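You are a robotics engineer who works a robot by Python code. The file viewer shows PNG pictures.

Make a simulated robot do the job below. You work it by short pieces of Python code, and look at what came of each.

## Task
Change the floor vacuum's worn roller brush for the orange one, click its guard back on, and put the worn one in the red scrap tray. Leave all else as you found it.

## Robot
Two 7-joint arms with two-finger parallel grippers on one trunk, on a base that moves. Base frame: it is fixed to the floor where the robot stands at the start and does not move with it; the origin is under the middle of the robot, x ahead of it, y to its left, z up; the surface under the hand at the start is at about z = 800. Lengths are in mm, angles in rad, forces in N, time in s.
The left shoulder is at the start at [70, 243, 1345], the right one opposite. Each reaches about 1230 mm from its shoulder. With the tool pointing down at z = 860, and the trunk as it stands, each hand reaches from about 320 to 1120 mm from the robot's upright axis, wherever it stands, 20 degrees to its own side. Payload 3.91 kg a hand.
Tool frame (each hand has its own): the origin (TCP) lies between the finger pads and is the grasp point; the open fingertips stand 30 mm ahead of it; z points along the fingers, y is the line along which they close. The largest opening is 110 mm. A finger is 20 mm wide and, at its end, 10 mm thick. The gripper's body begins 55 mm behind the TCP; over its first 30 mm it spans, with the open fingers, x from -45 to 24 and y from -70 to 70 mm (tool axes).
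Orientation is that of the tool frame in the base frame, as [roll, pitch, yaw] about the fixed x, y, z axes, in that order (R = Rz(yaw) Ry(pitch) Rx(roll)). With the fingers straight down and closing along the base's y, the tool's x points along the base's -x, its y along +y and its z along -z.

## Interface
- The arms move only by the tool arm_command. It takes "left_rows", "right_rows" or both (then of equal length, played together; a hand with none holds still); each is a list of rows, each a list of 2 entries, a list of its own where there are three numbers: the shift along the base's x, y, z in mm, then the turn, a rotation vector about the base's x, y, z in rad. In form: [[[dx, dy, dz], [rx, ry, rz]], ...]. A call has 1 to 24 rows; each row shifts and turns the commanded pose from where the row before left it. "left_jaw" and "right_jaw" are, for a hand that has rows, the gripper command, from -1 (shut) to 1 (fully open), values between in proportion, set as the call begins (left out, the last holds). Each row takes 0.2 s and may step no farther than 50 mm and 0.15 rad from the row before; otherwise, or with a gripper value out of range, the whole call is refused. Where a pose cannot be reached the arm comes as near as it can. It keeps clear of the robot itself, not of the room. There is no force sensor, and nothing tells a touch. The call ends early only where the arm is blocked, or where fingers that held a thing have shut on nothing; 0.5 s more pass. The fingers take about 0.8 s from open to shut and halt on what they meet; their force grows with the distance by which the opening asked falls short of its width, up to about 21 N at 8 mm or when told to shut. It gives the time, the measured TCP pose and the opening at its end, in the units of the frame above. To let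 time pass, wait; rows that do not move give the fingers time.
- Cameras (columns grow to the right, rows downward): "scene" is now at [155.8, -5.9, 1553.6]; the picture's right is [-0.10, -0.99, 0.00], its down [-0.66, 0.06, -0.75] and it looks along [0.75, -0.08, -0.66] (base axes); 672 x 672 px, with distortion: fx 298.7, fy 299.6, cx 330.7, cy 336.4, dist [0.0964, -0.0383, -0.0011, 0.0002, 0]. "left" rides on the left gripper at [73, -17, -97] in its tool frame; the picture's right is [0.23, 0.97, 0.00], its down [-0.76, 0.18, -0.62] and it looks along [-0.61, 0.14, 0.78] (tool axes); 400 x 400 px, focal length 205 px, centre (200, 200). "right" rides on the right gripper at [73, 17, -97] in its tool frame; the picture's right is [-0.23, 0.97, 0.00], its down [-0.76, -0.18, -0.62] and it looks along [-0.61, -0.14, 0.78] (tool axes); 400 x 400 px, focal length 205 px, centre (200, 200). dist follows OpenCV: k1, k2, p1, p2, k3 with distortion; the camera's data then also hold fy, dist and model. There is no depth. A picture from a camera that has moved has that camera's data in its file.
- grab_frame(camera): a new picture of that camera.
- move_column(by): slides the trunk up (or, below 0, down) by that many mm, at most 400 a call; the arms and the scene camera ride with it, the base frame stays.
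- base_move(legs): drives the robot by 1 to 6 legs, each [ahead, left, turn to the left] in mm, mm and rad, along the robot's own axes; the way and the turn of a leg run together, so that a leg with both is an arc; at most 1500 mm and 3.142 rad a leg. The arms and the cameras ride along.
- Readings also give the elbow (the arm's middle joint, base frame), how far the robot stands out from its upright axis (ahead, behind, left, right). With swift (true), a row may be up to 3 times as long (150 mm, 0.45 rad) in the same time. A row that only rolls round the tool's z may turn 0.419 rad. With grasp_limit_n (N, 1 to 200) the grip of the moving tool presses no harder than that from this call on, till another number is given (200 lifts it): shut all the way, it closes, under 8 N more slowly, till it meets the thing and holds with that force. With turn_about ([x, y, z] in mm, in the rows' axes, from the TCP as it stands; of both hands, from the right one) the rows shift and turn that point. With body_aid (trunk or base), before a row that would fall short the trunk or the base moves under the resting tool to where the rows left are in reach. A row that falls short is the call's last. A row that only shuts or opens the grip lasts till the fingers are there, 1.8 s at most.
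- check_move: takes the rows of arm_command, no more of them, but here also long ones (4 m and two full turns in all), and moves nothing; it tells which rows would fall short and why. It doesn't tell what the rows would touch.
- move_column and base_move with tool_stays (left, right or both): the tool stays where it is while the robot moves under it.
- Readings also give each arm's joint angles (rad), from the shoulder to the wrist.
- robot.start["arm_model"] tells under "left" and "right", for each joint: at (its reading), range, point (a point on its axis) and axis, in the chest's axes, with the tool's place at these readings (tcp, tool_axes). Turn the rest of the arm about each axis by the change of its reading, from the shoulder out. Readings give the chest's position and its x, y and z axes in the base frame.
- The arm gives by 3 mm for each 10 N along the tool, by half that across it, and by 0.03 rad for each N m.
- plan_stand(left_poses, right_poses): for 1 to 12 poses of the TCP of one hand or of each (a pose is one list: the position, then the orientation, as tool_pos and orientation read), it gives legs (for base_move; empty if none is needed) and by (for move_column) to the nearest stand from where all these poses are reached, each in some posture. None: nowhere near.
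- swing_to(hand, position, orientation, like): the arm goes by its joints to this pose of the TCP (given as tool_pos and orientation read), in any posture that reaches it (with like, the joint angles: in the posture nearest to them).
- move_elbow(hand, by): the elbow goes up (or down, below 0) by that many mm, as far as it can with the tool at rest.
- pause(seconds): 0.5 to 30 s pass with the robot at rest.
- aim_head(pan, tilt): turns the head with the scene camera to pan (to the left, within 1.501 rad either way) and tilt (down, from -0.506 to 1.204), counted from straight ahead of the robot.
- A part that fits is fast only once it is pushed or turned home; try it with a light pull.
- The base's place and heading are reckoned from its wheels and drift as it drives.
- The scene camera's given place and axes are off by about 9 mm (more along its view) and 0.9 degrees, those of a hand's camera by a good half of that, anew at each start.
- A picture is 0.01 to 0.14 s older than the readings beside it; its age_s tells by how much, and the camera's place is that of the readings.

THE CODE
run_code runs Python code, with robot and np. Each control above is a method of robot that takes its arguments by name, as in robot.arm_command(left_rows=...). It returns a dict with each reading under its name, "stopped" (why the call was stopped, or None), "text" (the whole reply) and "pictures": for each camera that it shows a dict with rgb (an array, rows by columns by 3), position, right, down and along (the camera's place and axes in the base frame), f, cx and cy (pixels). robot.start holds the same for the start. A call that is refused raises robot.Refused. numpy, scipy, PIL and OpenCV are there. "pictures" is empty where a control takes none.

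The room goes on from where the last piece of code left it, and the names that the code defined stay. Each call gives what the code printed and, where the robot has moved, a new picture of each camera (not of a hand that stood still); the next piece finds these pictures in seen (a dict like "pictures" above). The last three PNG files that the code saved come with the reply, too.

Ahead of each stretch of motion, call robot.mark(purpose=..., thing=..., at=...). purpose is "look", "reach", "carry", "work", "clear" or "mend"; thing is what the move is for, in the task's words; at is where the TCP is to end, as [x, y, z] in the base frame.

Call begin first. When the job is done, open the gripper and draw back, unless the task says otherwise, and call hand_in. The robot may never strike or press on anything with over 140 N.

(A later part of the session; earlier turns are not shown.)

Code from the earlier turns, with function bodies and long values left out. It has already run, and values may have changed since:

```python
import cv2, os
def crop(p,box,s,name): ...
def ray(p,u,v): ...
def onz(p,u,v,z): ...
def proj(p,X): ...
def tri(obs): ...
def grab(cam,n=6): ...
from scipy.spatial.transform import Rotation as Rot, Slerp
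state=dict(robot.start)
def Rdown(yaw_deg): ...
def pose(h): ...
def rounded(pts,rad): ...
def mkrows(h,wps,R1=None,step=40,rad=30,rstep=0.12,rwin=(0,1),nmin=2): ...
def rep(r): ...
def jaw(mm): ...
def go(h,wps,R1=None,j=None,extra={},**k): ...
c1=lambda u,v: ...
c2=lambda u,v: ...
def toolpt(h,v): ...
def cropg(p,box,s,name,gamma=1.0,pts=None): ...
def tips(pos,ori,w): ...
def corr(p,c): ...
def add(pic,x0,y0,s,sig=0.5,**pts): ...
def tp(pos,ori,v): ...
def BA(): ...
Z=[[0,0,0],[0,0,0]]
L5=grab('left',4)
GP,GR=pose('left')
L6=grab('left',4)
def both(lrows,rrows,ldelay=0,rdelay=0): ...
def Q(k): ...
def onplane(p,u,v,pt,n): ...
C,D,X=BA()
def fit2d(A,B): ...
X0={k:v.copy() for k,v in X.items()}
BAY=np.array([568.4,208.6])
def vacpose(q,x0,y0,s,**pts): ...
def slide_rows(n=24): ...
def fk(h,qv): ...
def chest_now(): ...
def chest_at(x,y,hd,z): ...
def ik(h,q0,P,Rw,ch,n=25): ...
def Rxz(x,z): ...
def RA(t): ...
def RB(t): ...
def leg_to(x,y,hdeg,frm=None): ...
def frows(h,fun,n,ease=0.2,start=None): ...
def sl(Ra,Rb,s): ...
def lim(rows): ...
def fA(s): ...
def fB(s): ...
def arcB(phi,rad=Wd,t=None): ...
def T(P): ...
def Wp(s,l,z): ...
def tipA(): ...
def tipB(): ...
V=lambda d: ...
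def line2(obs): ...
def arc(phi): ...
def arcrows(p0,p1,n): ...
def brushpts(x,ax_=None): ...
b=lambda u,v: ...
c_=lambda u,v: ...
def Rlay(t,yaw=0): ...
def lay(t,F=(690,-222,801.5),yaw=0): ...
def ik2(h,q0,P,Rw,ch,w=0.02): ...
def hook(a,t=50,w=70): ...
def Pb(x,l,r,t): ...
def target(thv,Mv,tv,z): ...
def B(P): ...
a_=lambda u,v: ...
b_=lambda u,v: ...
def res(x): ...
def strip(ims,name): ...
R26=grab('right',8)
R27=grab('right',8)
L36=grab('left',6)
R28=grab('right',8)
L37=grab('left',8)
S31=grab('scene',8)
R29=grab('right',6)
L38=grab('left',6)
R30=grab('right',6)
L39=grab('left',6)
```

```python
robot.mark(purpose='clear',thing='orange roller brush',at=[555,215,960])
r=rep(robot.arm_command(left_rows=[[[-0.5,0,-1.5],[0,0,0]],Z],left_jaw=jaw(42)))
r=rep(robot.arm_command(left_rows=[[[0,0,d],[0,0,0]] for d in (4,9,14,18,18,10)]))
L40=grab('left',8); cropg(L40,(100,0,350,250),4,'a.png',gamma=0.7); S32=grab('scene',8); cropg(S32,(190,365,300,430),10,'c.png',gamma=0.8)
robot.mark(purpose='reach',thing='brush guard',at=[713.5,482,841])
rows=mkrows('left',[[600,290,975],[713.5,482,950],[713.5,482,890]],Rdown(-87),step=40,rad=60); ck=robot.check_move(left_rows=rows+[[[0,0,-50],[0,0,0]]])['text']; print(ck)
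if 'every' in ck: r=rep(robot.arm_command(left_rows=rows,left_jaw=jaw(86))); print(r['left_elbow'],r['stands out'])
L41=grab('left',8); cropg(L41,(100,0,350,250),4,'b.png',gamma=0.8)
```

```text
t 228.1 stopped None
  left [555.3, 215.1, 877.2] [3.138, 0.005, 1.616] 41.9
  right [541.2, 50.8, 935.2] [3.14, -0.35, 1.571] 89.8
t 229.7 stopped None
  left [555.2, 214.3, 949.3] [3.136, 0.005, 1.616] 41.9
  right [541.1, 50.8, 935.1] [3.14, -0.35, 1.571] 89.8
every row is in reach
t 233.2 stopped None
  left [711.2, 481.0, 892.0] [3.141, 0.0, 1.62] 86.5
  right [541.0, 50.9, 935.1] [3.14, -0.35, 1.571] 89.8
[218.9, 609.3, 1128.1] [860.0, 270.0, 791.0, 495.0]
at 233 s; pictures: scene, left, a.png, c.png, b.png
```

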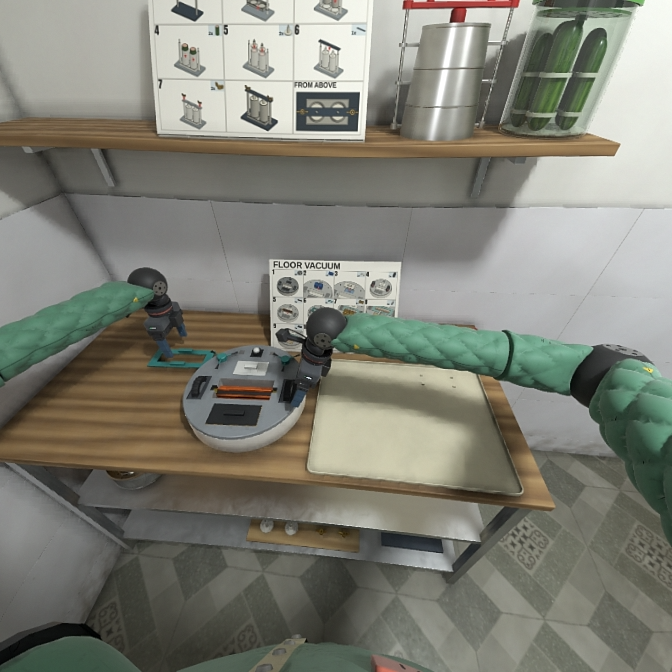

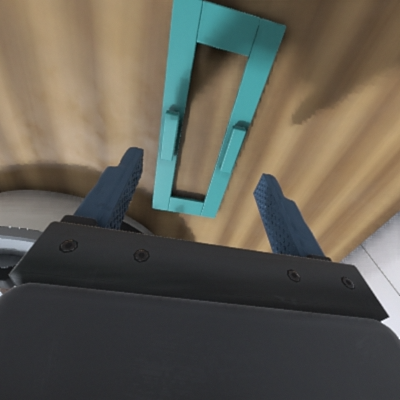

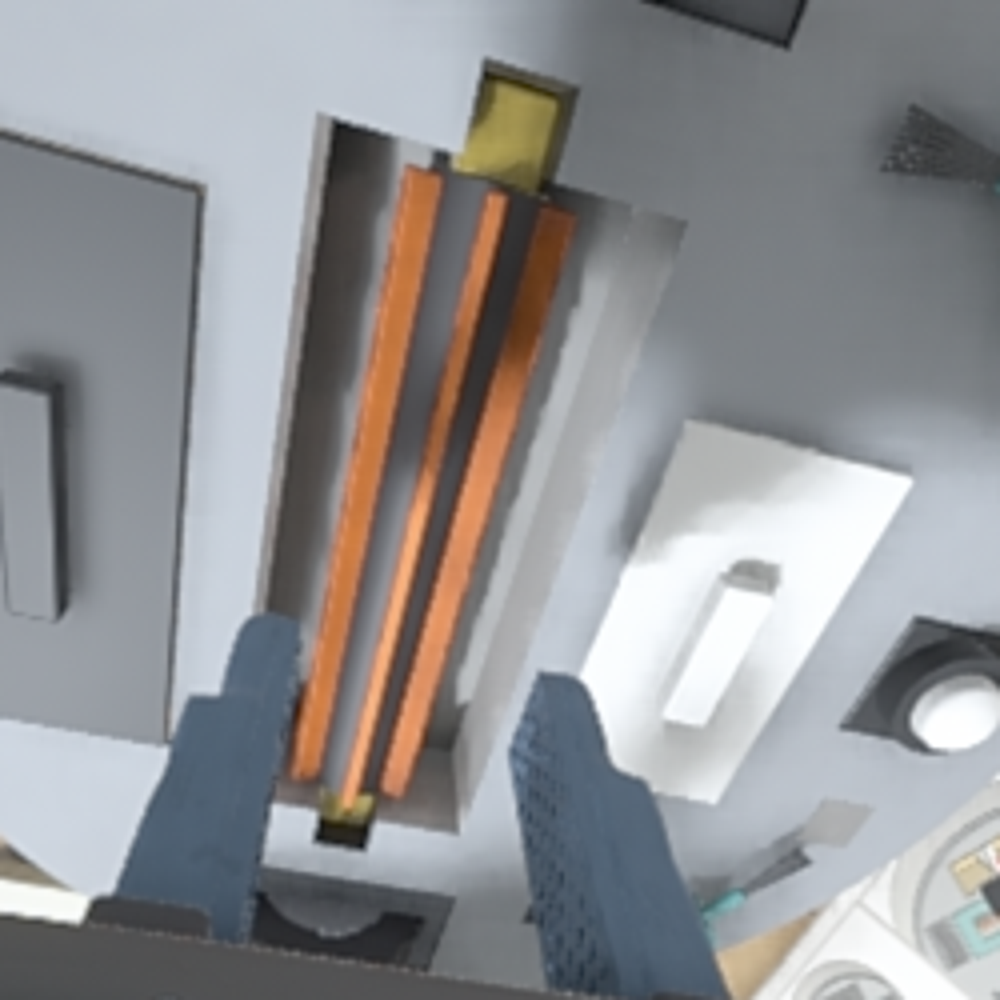

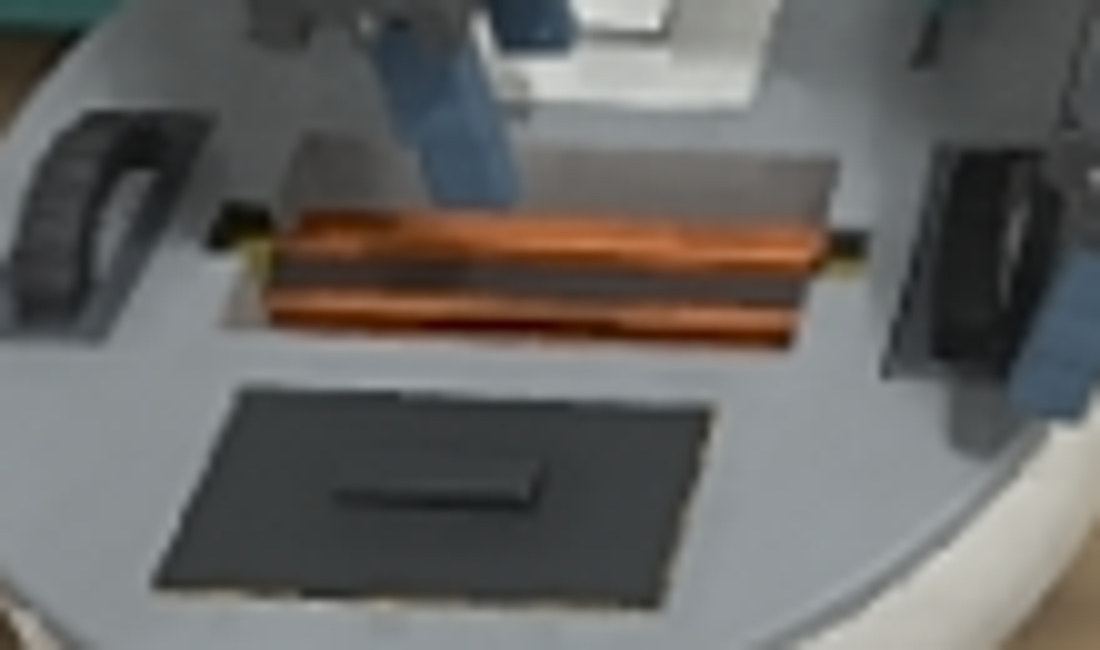

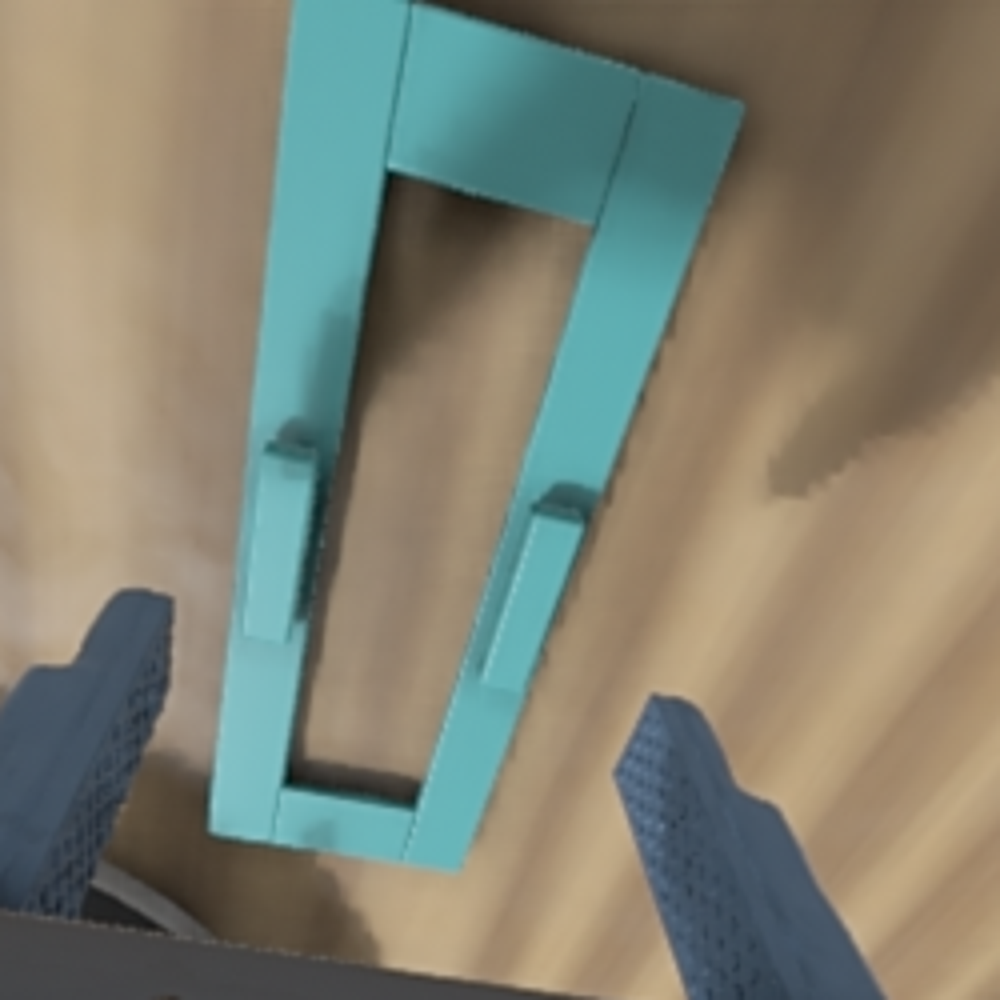

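```python
thv,Mv,tv=vacpose(corr(L40,C['left']),100,0,4,dk1=(205,189),dk2=(171,745),b_nl=(317,110),b_fl=(689,220),sl_n=(484,55),sl_f=(581,86),sr_n=(312,843),sr_f=(363,850),wl_fi=(791,49),wh1=(688,419),wh4=(914,479),wh3=(716,803))
def guardpose(q,x0,y0,s,dz,**pts):
    Bq=[onz(q,x0+u/s,y0+v/s,X0[k][2]+dz) for k,(u,v) in pts.items()]; A_=[X0[k] for k in pts]
    th,M,t,e=fit2d(A_,Bq); print('guard turn',np.degrees(th).round(2),'err',e,'scale',round(np.std(np.array(Bq)[:,:2]-np.mean(Bq,0)[:2])/np.std(np.array(A_)[:,:2]-np.mean(A_,0)[:2]),4)); return th,M,t
thg,Mg,tg_=guardpose(corr(L41,C['left']),100,0,4,-66.4,w_nl=(387,168),w_fl=(595,226),w_nr=(283,784),w_fr=(416,808),fl=(746,103),nr=(208,834),fr=(461,872),tn4=(243,637),tn3=(289,643),tf4=(479,682),tf3=(522,690))
gp=np.r_[Mg@(GP[:2]-[0,0.8])+tg_,841.0]; gR=Rot.from_euler('z',thg)*Rdown(-88.1); print(gp,gR.as_euler('xyz'))
r=go('left',[gp+[0,0,25],gp],gR,step=10,rad=10)
L42=grab('left',6); strip([cropg(x,(100,0,330,250),3,None) for x in(L5,L42)],'b.png')
```

```text
turn 0.47 bay [554.7 216.5] err [0.3 0.7 0.4 0.2 0.3 0.2 0.3 0.6 0.4 0.1 0.5 0.3]
guard turn 0.96 err [0.9 1.1 0.1 0.2 1.  1.7 1.  0.6 0.3 0.7 0.9] scale 1.01
[710.5 483.1 841. ] [3.1 0.  1.6]
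t 235.3 stopped None
  left [710.6, 483.1, 839.0] [-3.141, 0.0, 1.62] 86.5
  right [541.0, 50.9, 935.2] [3.14, -0.35, 1.571] 89.8
at 235 s; pictures: scene, left, b.png
```

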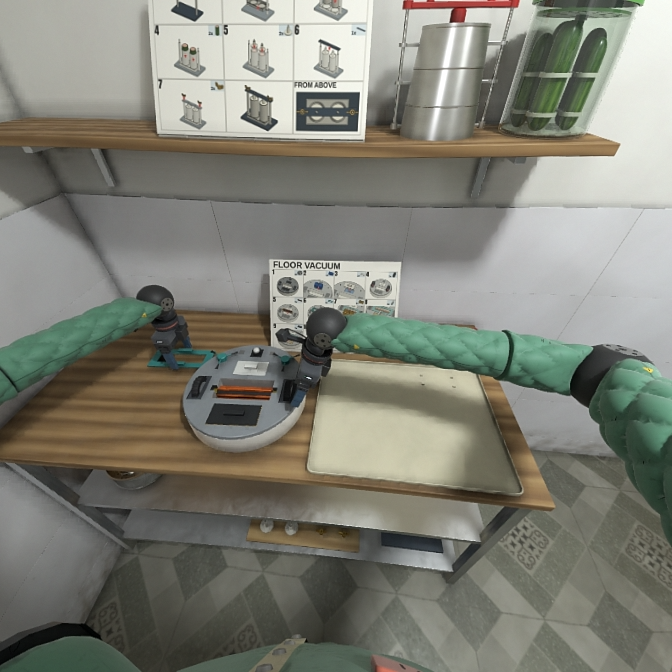

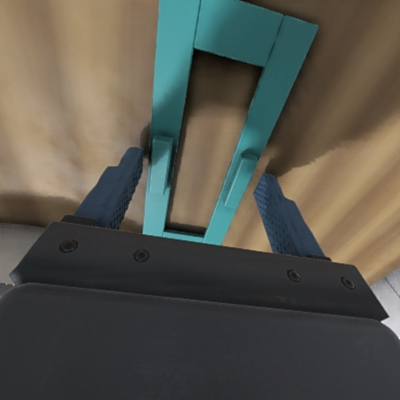

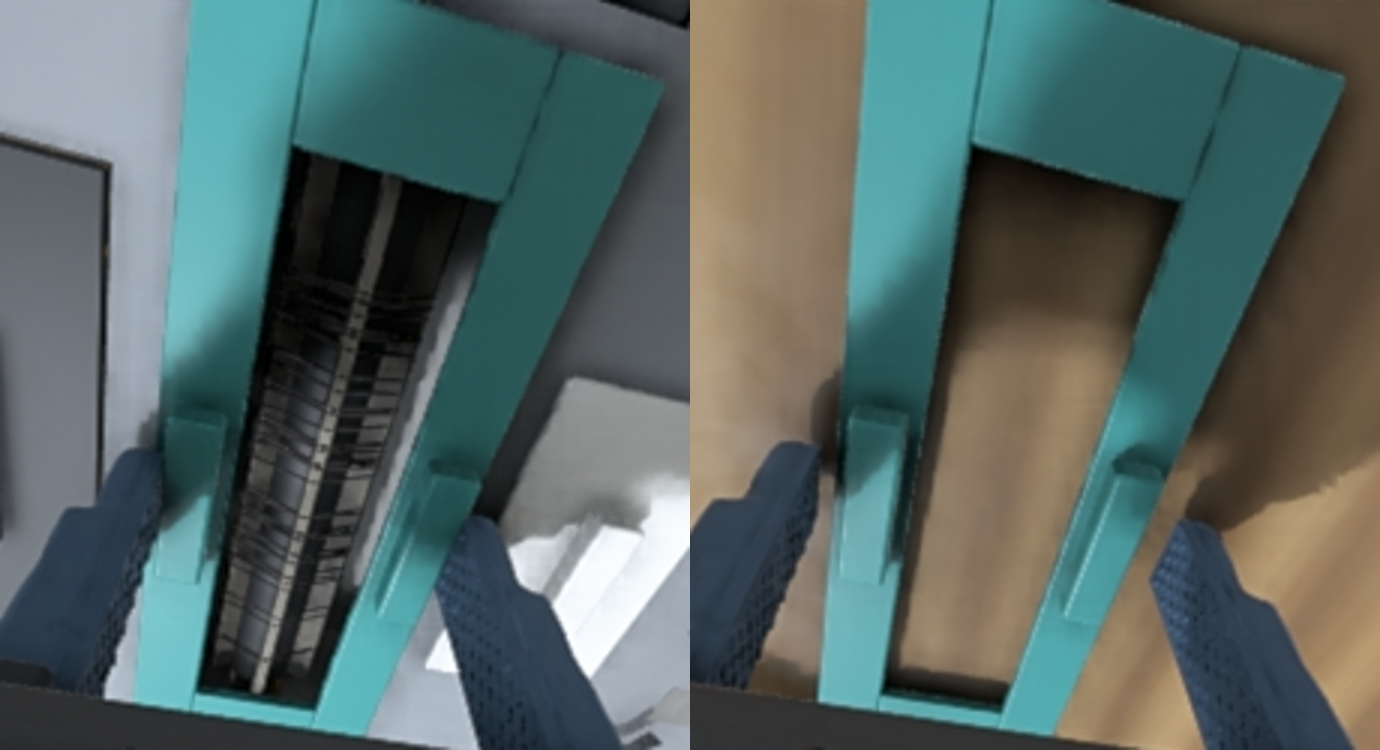

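```python
r=rep(robot.arm_command(left_rows=[[[-1.3,0,1.4],[0,0,0]]]))
r=rep(robot.arm_command(left_rows=[Z],left_jaw=-1))
if state['left_opening']<73:
    robot.mark(purpose='carry',thing='brush guard',at=[555,217.5,907])
    p,R=pose('left'); hp=np.r_[Mv@GP[:2]+tv,935]; hR=Rot.from_euler('z',thv)*Rdown(-88.1); print(hp)
    r=go('left',[p+[0,0,140],[hp[0],hp[1],985],hp],hR,step=32,rad=35); print(r['left_elbow'])
L43=grab('left',8); strip([cropg(x,(100,0,330,250),3,None) for x in(L6,L43)],'b.png'); R31=grab('right',6); cropg(R31,(0,0,400,200),3,'a.png',gamma=0.7)
```

```text
t 235.6 stopped None
  left [710.0, 484.3, 841.4] [3.14, 0.002, 1.617] 86.5
  right [541.2, 50.9, 935.0] [3.14, -0.35, 1.571] 89.8
t 236.7 stopped None
  left [710.0, 483.8, 841.3] [-3.138, 0.002, 1.623] 70.3
  right [541.1, 50.9, 935.1] [3.14, -0.35, 1.571] 89.8
[555.2 217.7 935. ]
t 240.8 stopped None
  left [555.2, 217.8, 936.6] [-3.136, -0.003, 1.607] 70.3
  right [541.0, 50.8, 935.2] [3.14, -0.35, 1.571] 89.8
[223.4, 594.4, 1100.9]
at 241 s; pictures: scene, left, b.png, a.png
```

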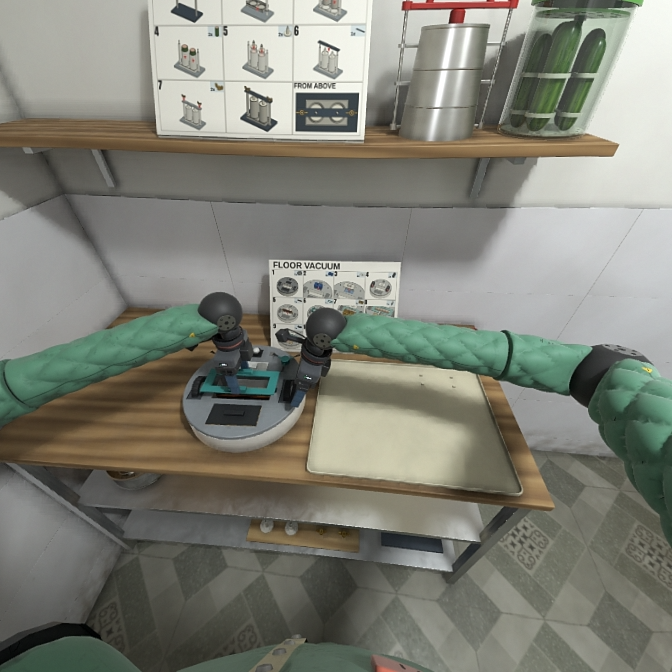

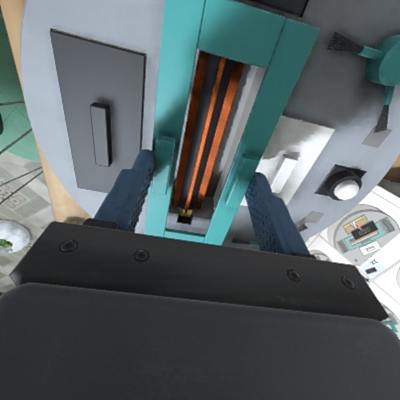

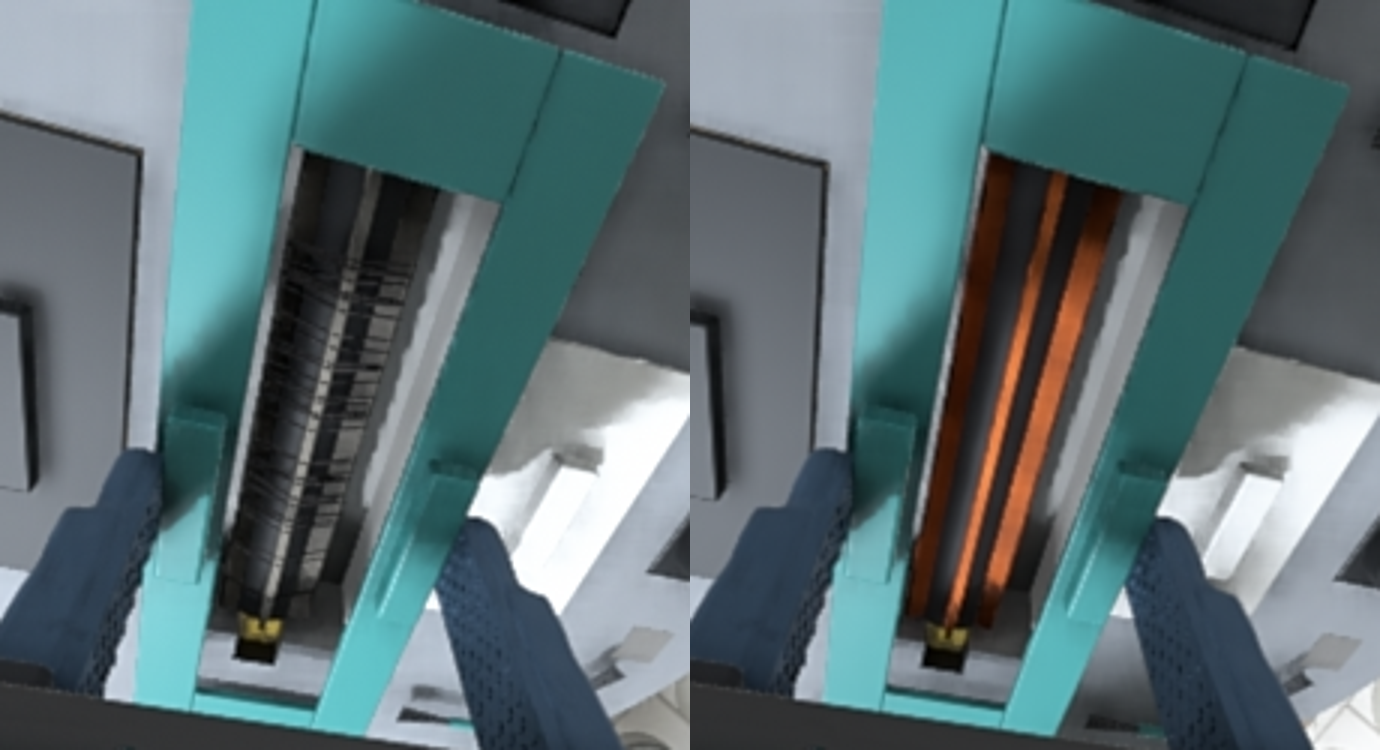

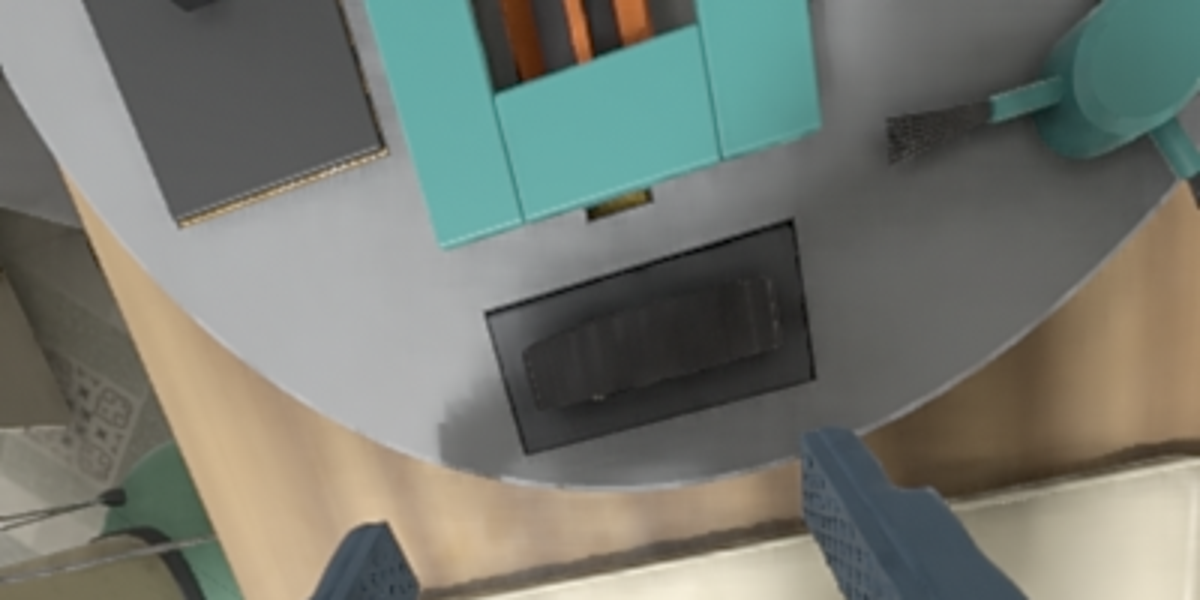

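```python
def ortho(q,M,t,z,s=3):
    xs=np.arange(440,720,1/s); ys=np.arange(130,320,1/s); XX,YY=np.meshgrid(xs,ys)
    Pw=np.c_[np.c_[XX.ravel(),YY.ravel()]@M.T+t,np.full(XX.size,z)]; uv=(proj(q,Pw)-0.5).astype(np.float32).reshape(*XX.shape,2)
    return cv2.remap(np.asarray(q['rgb'],np.float32),uv[...,0],uv[...,1],cv2.INTER_CUBIC)
def edge(im):
    g=cv2.GaussianBlur(np.log(im.clip(5,255)),(0,0),2); return np.sqrt(np.sqrt((cv2.Sobel(g,cv2.CV_32F,1,0)**2+cv2.Sobel(g,cv2.CV_32F,0,1)**2).sum(2)))
def match(a,b,keys,w=21,sr=18):
    ea,eb=edge(a),edge(b); A_=[];B_=[]
    for k in keys:
        u,v=np.round((X0[k][:2]-[440,130])*3).astype(int); pad=60; u+=pad; v+=pad
        pa,pb=[cv2.copyMakeBorder(e,pad,pad,pad,pad,cv2.BORDER_REPLICATE) for e in(ea,eb)]
        m=cv2.matchTemplate(pb[v-w-sr:v+w+sr+1,u-w-sr:u+w+sr+1],pa[v-w:v+w+1,u-w:u+w+1],cv2.TM_CCOEFF_NORMED); j,i=np.unravel_index(m.argmax(),m.shape)
        if m.max()>0.55: A_.append(X0[k][:2]); B_.append(X0[k][:2]+np.array([i-sr,j-sr])/3)
    th,M,t,e=fit2d(A_,B_); return np.r_[M@BAY+t-BAY,th],e
def guard_off(L):
    q5=corr(L5,C['left']); q=corr(L,C['left']); I=np.eye(2); z=pose('left')[0][2]
    dv,e1_=match(ortho(q5,I,np.zeros(2),871.5),ortho(q,Mv,tv,871.5),['dk1','dk3','dk4','wh1','wh4','wh3','wl_fi'])
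    dg,e2_=match(ortho(q5,I,np.zeros(2),873),ortho(q,Mv,tv,873+z-907.2),['w_nl','w_fl','fl','w_nr','w_fr'])
    d=dg-dv; print('guard offset mm, rad',d.round(4).tolist(),e1_,e2_); return d
d=guard_off(L43)
p,R=pose('left'); r=go('left',[[p[0]-d[0],p[1]-d[1],915.5]],Rot.from_euler('z',-d[2])*Rot.from_euler('xyz',[3.139,0.004,state['left_orientation'][2]]),step=6)
L44=grab('left',8); d=guard_off(L44); strip([cropg(x,(0,0,400,250),2,None) for x in(L5,L44)],'b.png'); R32=grab('right',6); cropg(R32,(0,0,400,200),3,'a.png',gamma=0.7)
```

```text
guard offset mm, rad [0.8863, 0.7278, -0.0058] [1.8 1.1 2.4 2.1 2. ] [2.5 1.7 2.  1.2 1.8]
t 242.0 stopped None
  left [553.5, 218.2, 914.3] [3.139, 0.006, 1.616] 70.3
  right [541.1, 50.9, 935.1] [3.14, -0.35, 1.571] 89.8
guard offset mm, rad [-0.7257, 1.2108, 0.0033] [0.1 4.6 1.  1.  7.1 2.3] [0.9 0.6 3.1 1.4 1. ]
at 242 s; pictures: scene, left, b.png, a.png
```

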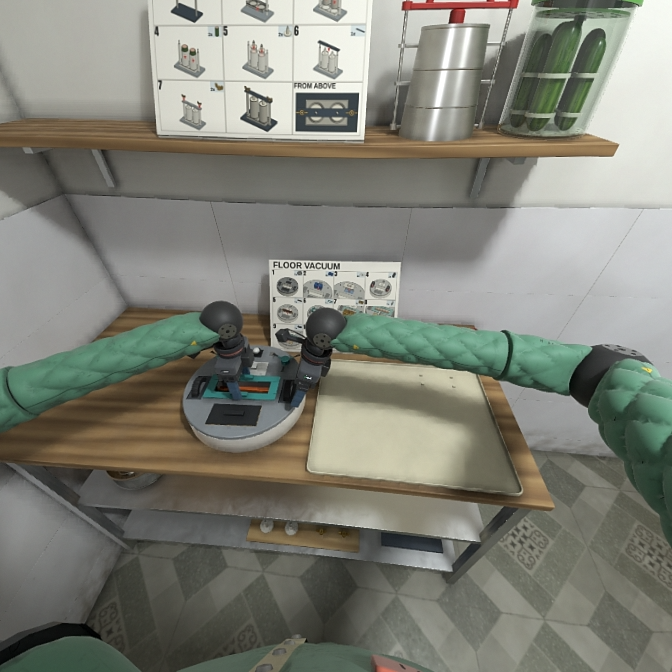

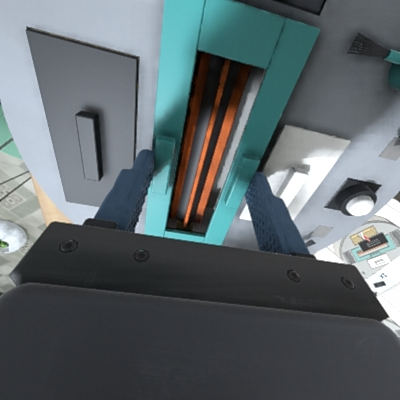

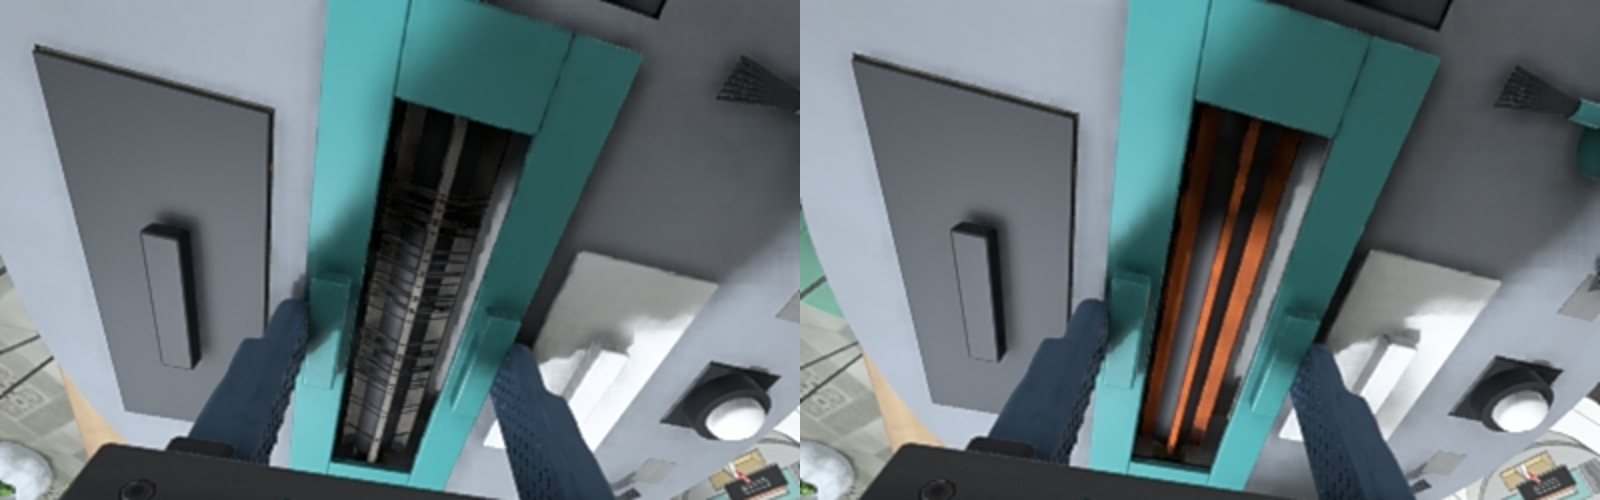

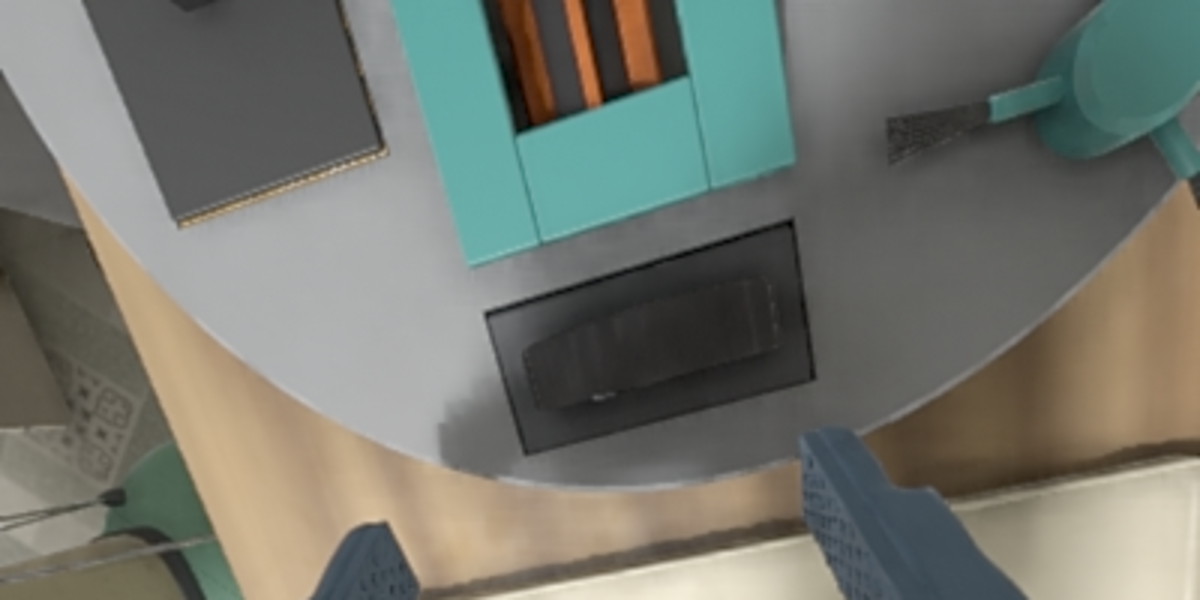

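```python
import inspect
print(pose('left')); print(pose('right'))
```

```text
(array([553.5, 218.2, 914.3]), Rotation.from_matrix(array([[-0.,  1.,  0.],
                            [ 1.,  0., -0.],
                            [-0.,  0., -1.]])))
(array([541.1,  50.9, 935.1]), Rotation.from_matrix(array([[-0. ,  1. ,  0. ],
                            [ 0.9, -0. ,  0.3],
                            [ 0.3,  0. , -0.9]])))
at 242 s; pictures: none, as the robot has not moved
```

```python
Ln=grab('left',8); Rn=grab('right',8); Sn=grab('scene',4)
strip([cropg(L5,(0,0,400,400),2,None,gamma=0.8),cropg(Ln,(0,0,400,400),2,None,gamma=0.8)],'a.png')
cropg(Rn,(0,0,400,400),2.4,'b.png',gamma=0.8)
cropg(Sn,(0,0,672,672),1.5,'c.png',gamma=0.9)
guard_off(Ln)
```

```text
guard offset mm, rad [-0.7257, 1.2108, 0.0033] [0.1 4.6 1.  1.  7.1 2.3] [0.9 0.6 3.1 1.4 1. ]
at 242 s; pictures: a.png, b.png, c.png
```

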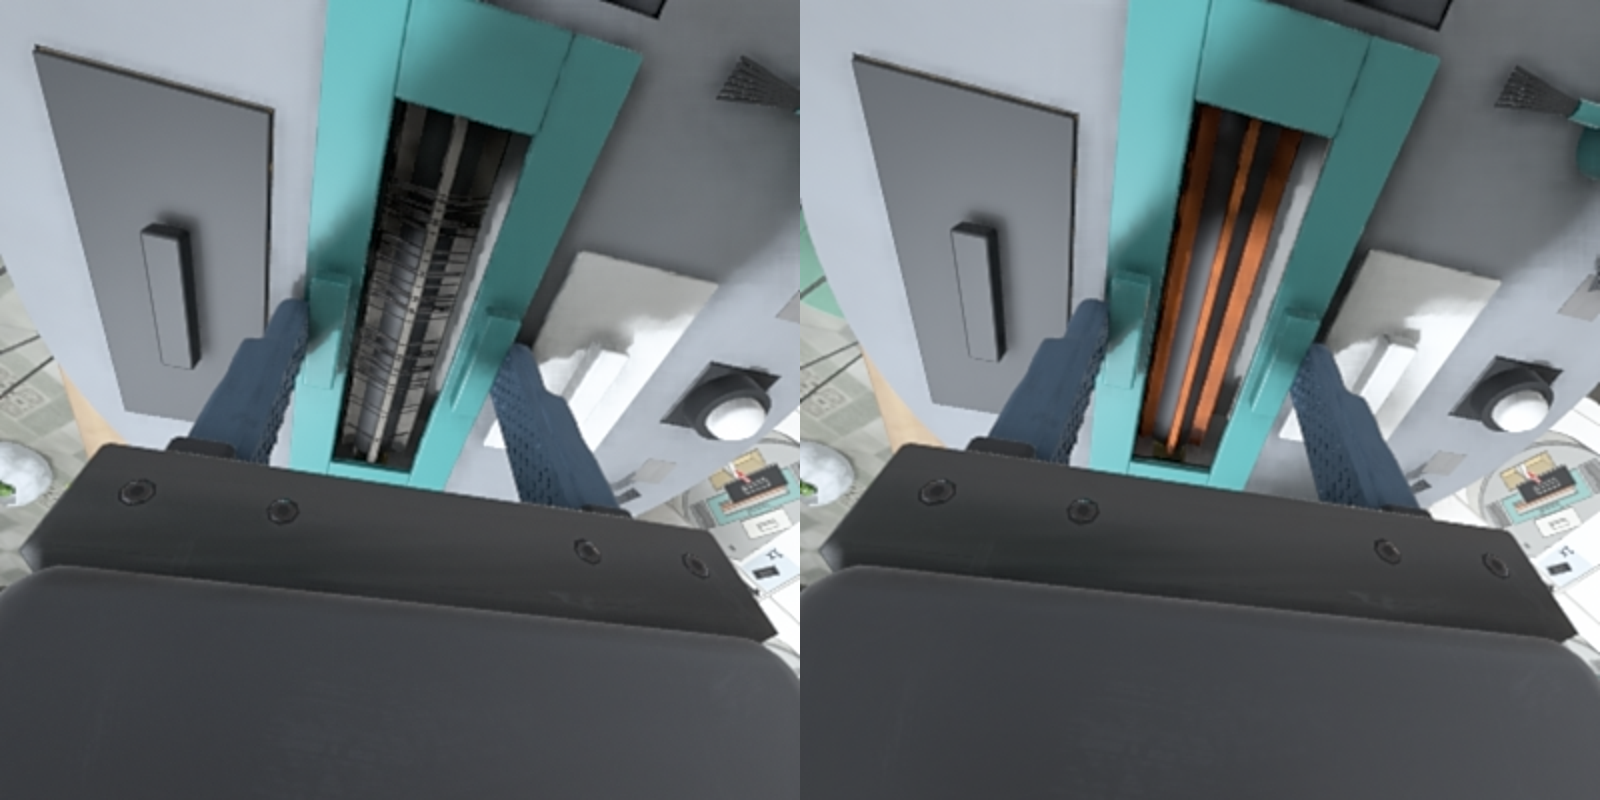

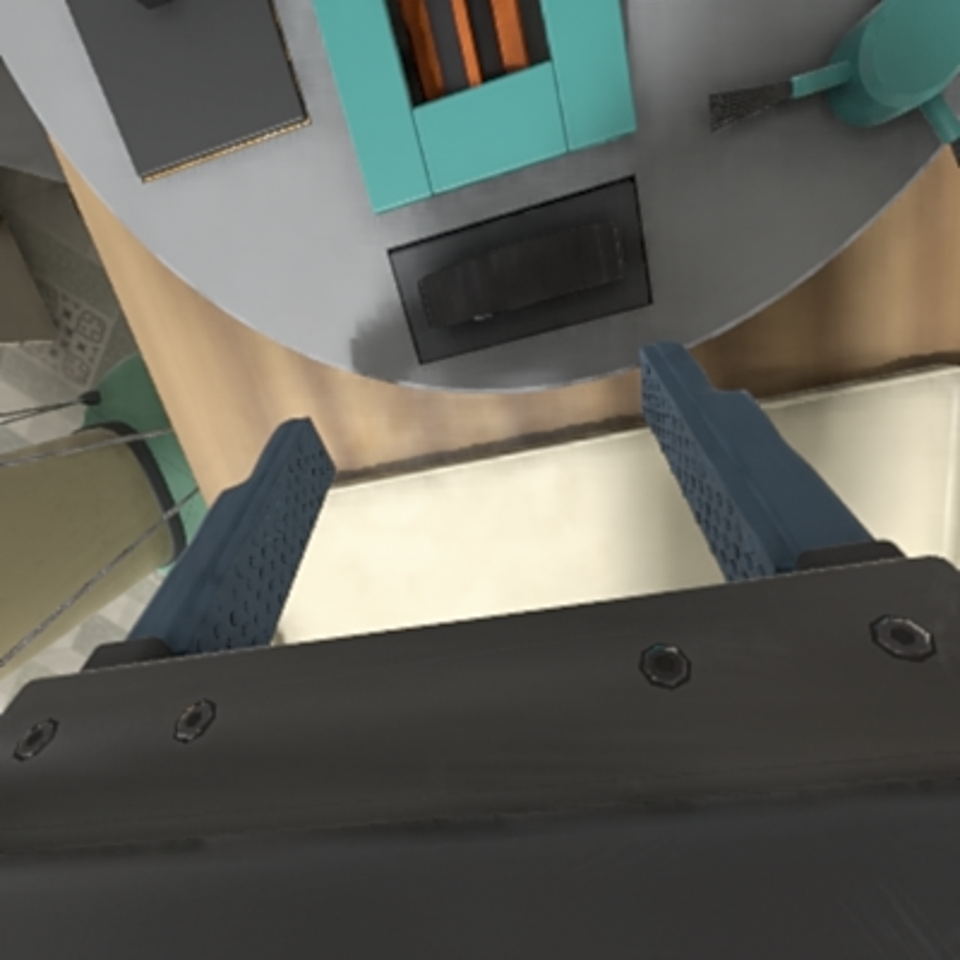

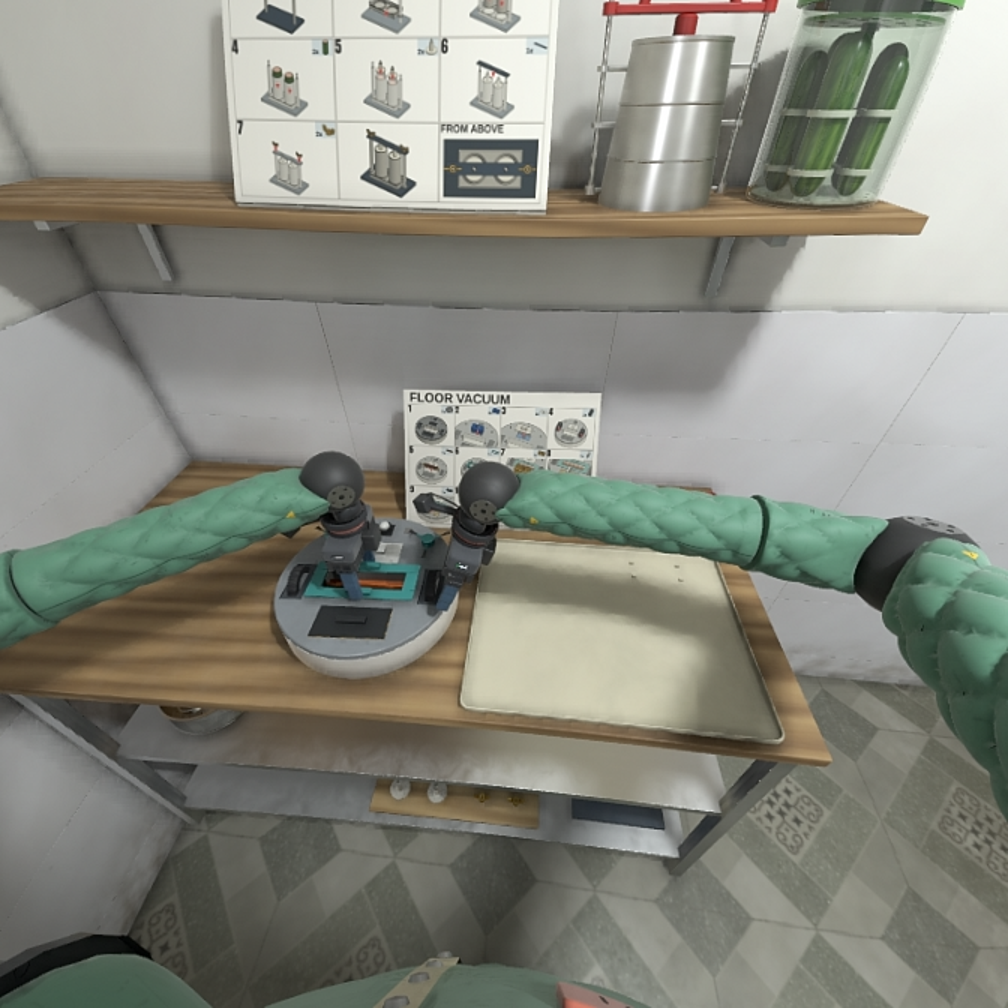

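```python
robot.mark(purpose='carry',thing='brush guard',at=[554.5,216.9,907])
r=rep(robot.arm_command(left_rows=[[[0.9,-1.3,-2.5],[0,0,-0.003]],[[0,0,-3],[0,0,0]],[[0,0,-2],[0,0,0]]]))
Ln=grab('left',8); Rn=grab('right',8)
strip([cropg(L5,(0,0,400,400),2,None,gamma=0.8),cropg(Ln,(0,0,400,400),2,None,gamma=0.8)],'a.png')
cropg(Rn,(60,0,340,200),4,'b.png',gamma=0.8)
guard_off(Ln)
```

```text
t 243.0 stopped None
  left [555.0, 216.7, 908.0] [-3.14, 0.001, 1.616] 70.3
  right [540.8, 50.9, 935.2] [3.14, -0.35, 1.571] 89.8
guard offset mm, rad [-0.304, 0.2048, 0.0002] [1.  1.2 2.6 0.8 1.7 1.5 0.9] [1.3 1.3 1.7 2.2 2. ]
at 243 s; pictures: scene, left, a.png, b.png
```

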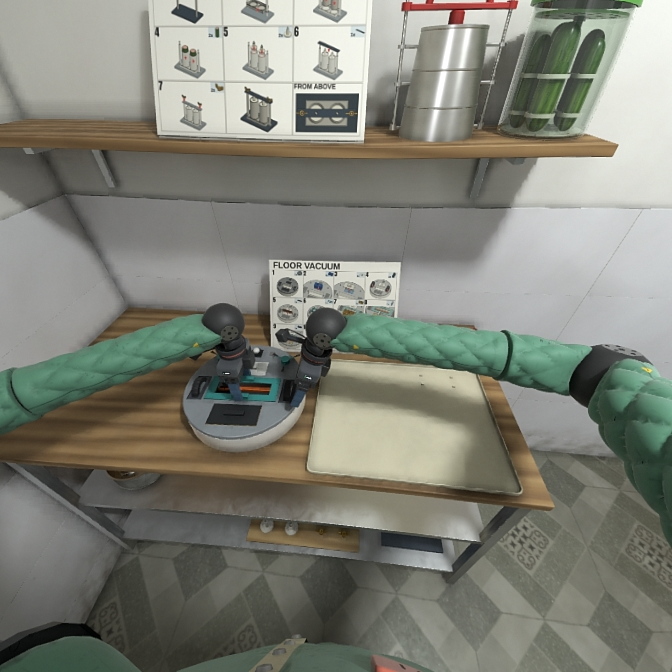

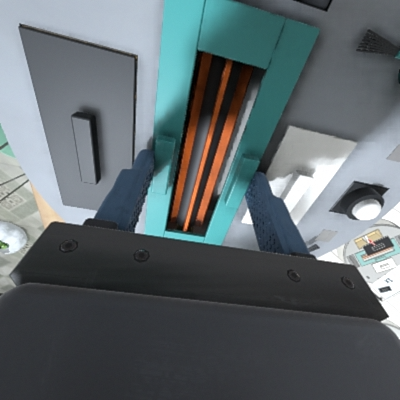

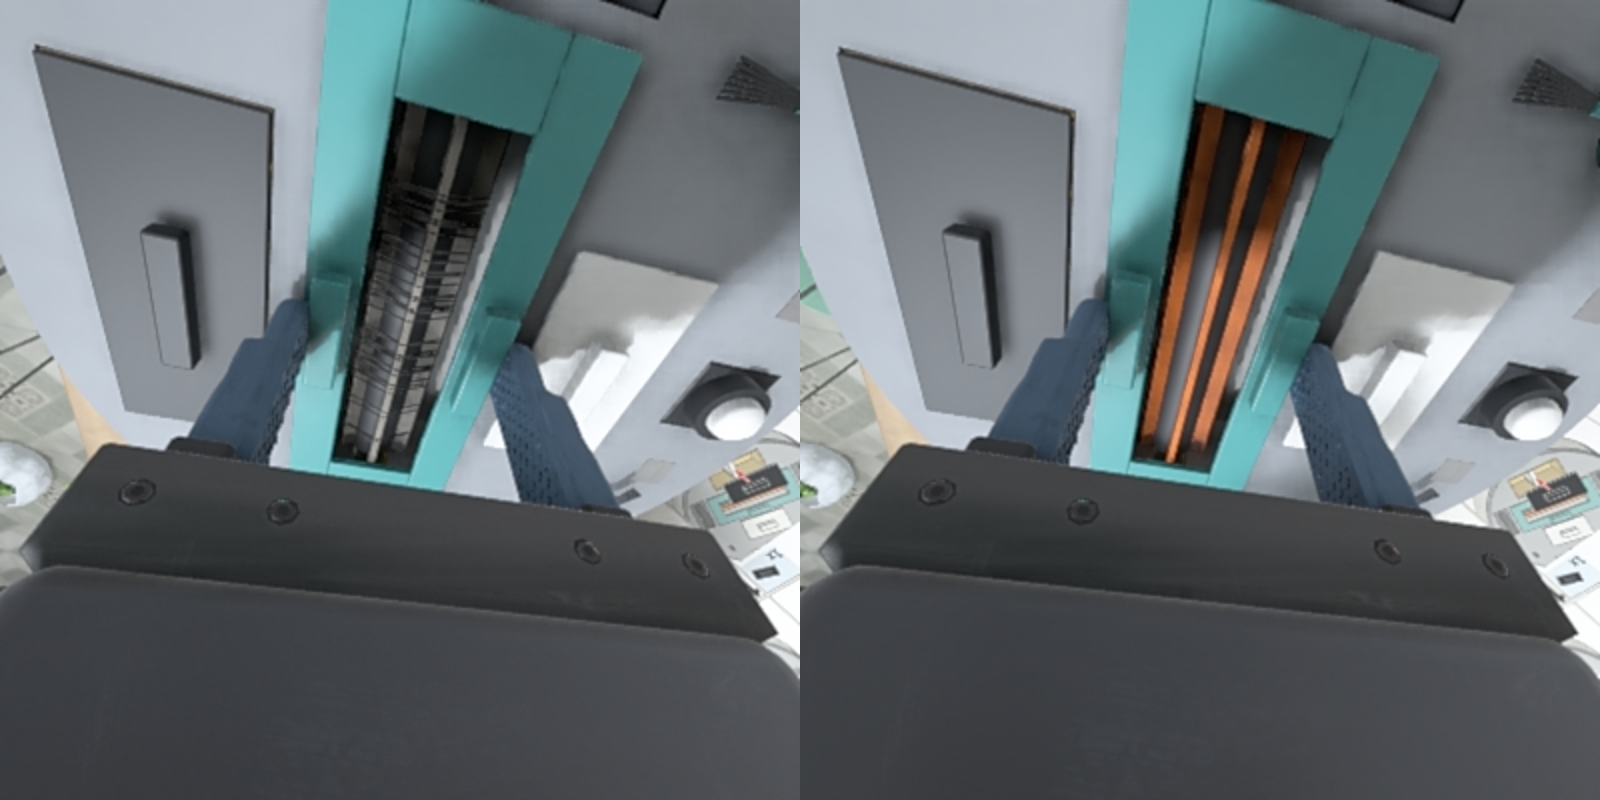

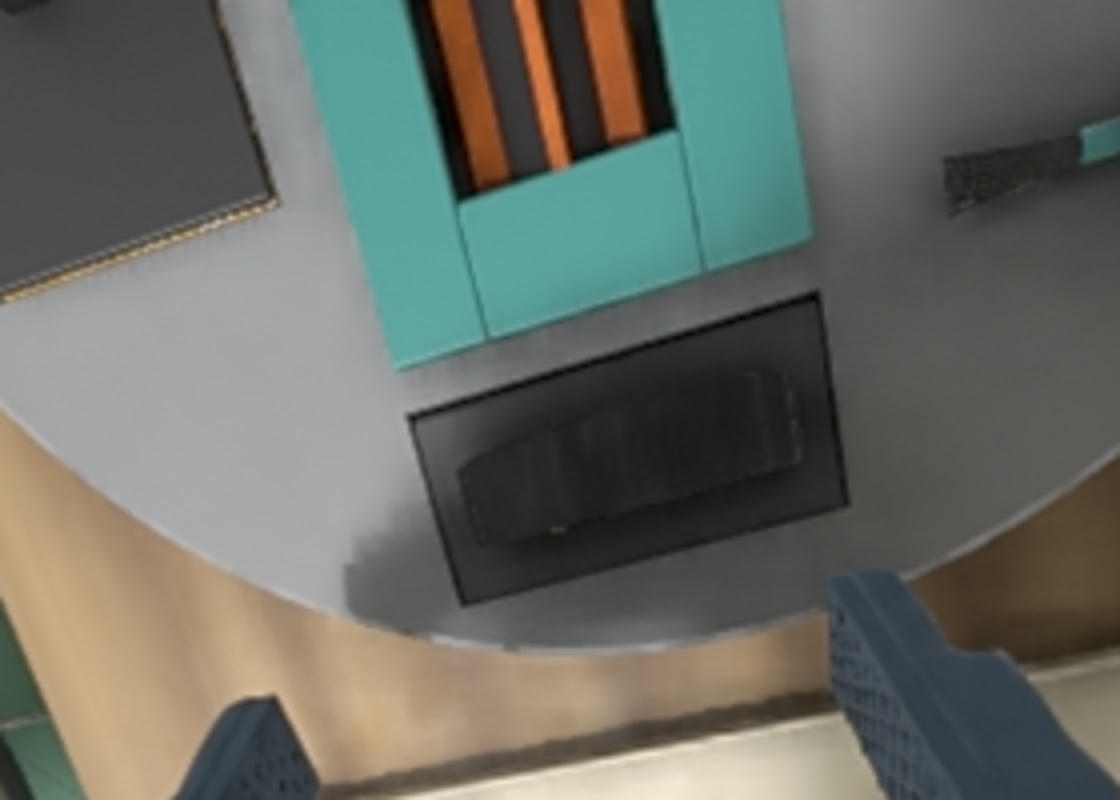

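```python
L50=Ln; R50=Rn
robot.mark(purpose='work',thing='brush guard',at=[555,216.7,906.5])
r=rep(robot.arm_command(left_rows=[[[0,0,-2.5],[0,0,0]],[[0,0,-2.5],[0,0,0]],[[0,0,-2.5],[0,0,0]],Z]))
Ln=grab('left',8); Rn=grab('right',8)
strip([cropg(L5,(0,0,400,400),2,None,gamma=0.8),cropg(Ln,(0,0,400,400),2,None,gamma=0.8)],'a.png')
strip([cropg(R50,(100,0,300,160),4,None,gamma=0.8),cropg(Rn,(100,0,300,160),4,None,gamma=0.8)],'b.png')
guard_off(Ln); print(r['text'])
```

```text
t 243.8 stopped None
  left [555.0, 216.7, 908.0] [-3.14, 0.003, 1.616] 70.3
  right [540.9, 50.8, 936.7] [3.14, -0.35, 1.571] 89.8
guard offset mm, rad [-0.4048, 0.2606, -0.0013] [0.9 1.2 2.4 0.7 1.7 1.6 0.9] [1.3 1.3 1.7 2.2 2.1]
t: 243.8
left_tool_pos: [555.0, 216.7, 908.0]
left_orientation: [-3.14, 0.003, 1.616]
left_opening: 70.3
left_joint angles: [0.801, 1.004, -1.033, 2.053, -1.981, 1.62, 2.541]
left_elbow: [220.3, 594.2, 1092.0]
right_tool_pos: [540.9, 50.8, 936.7]
right_orientation: [3.14, -0.35, 1.571]
right_opening: 89.8
right_joint angles: [1.18, 0.408, -1.487, 1.916, -1.909, 1.271, -0.089]
right_elbow: [456.2, -508.8, 1108.9]
left joints allow a turn about the tool's z of: [5.585, -0.524]
trunk travel left (down, up): [-744.0, 196.0]
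robot x, y, heading: [-89.7, -90.2, -0.0]
stands out: [703.0, 270.0, 778.0, 495.0]
chest position: [-80.3, -86.3, 1298.9]
chest axes: [[1.0, 0.0023, -0.0068], [-0.0023, 1.0, -0.002], [0.0068, 0.002, 1.0]]
head pan, tilt: [0.101, 0.719]
at 244 s; pictures: scene, a.png, b.png
```

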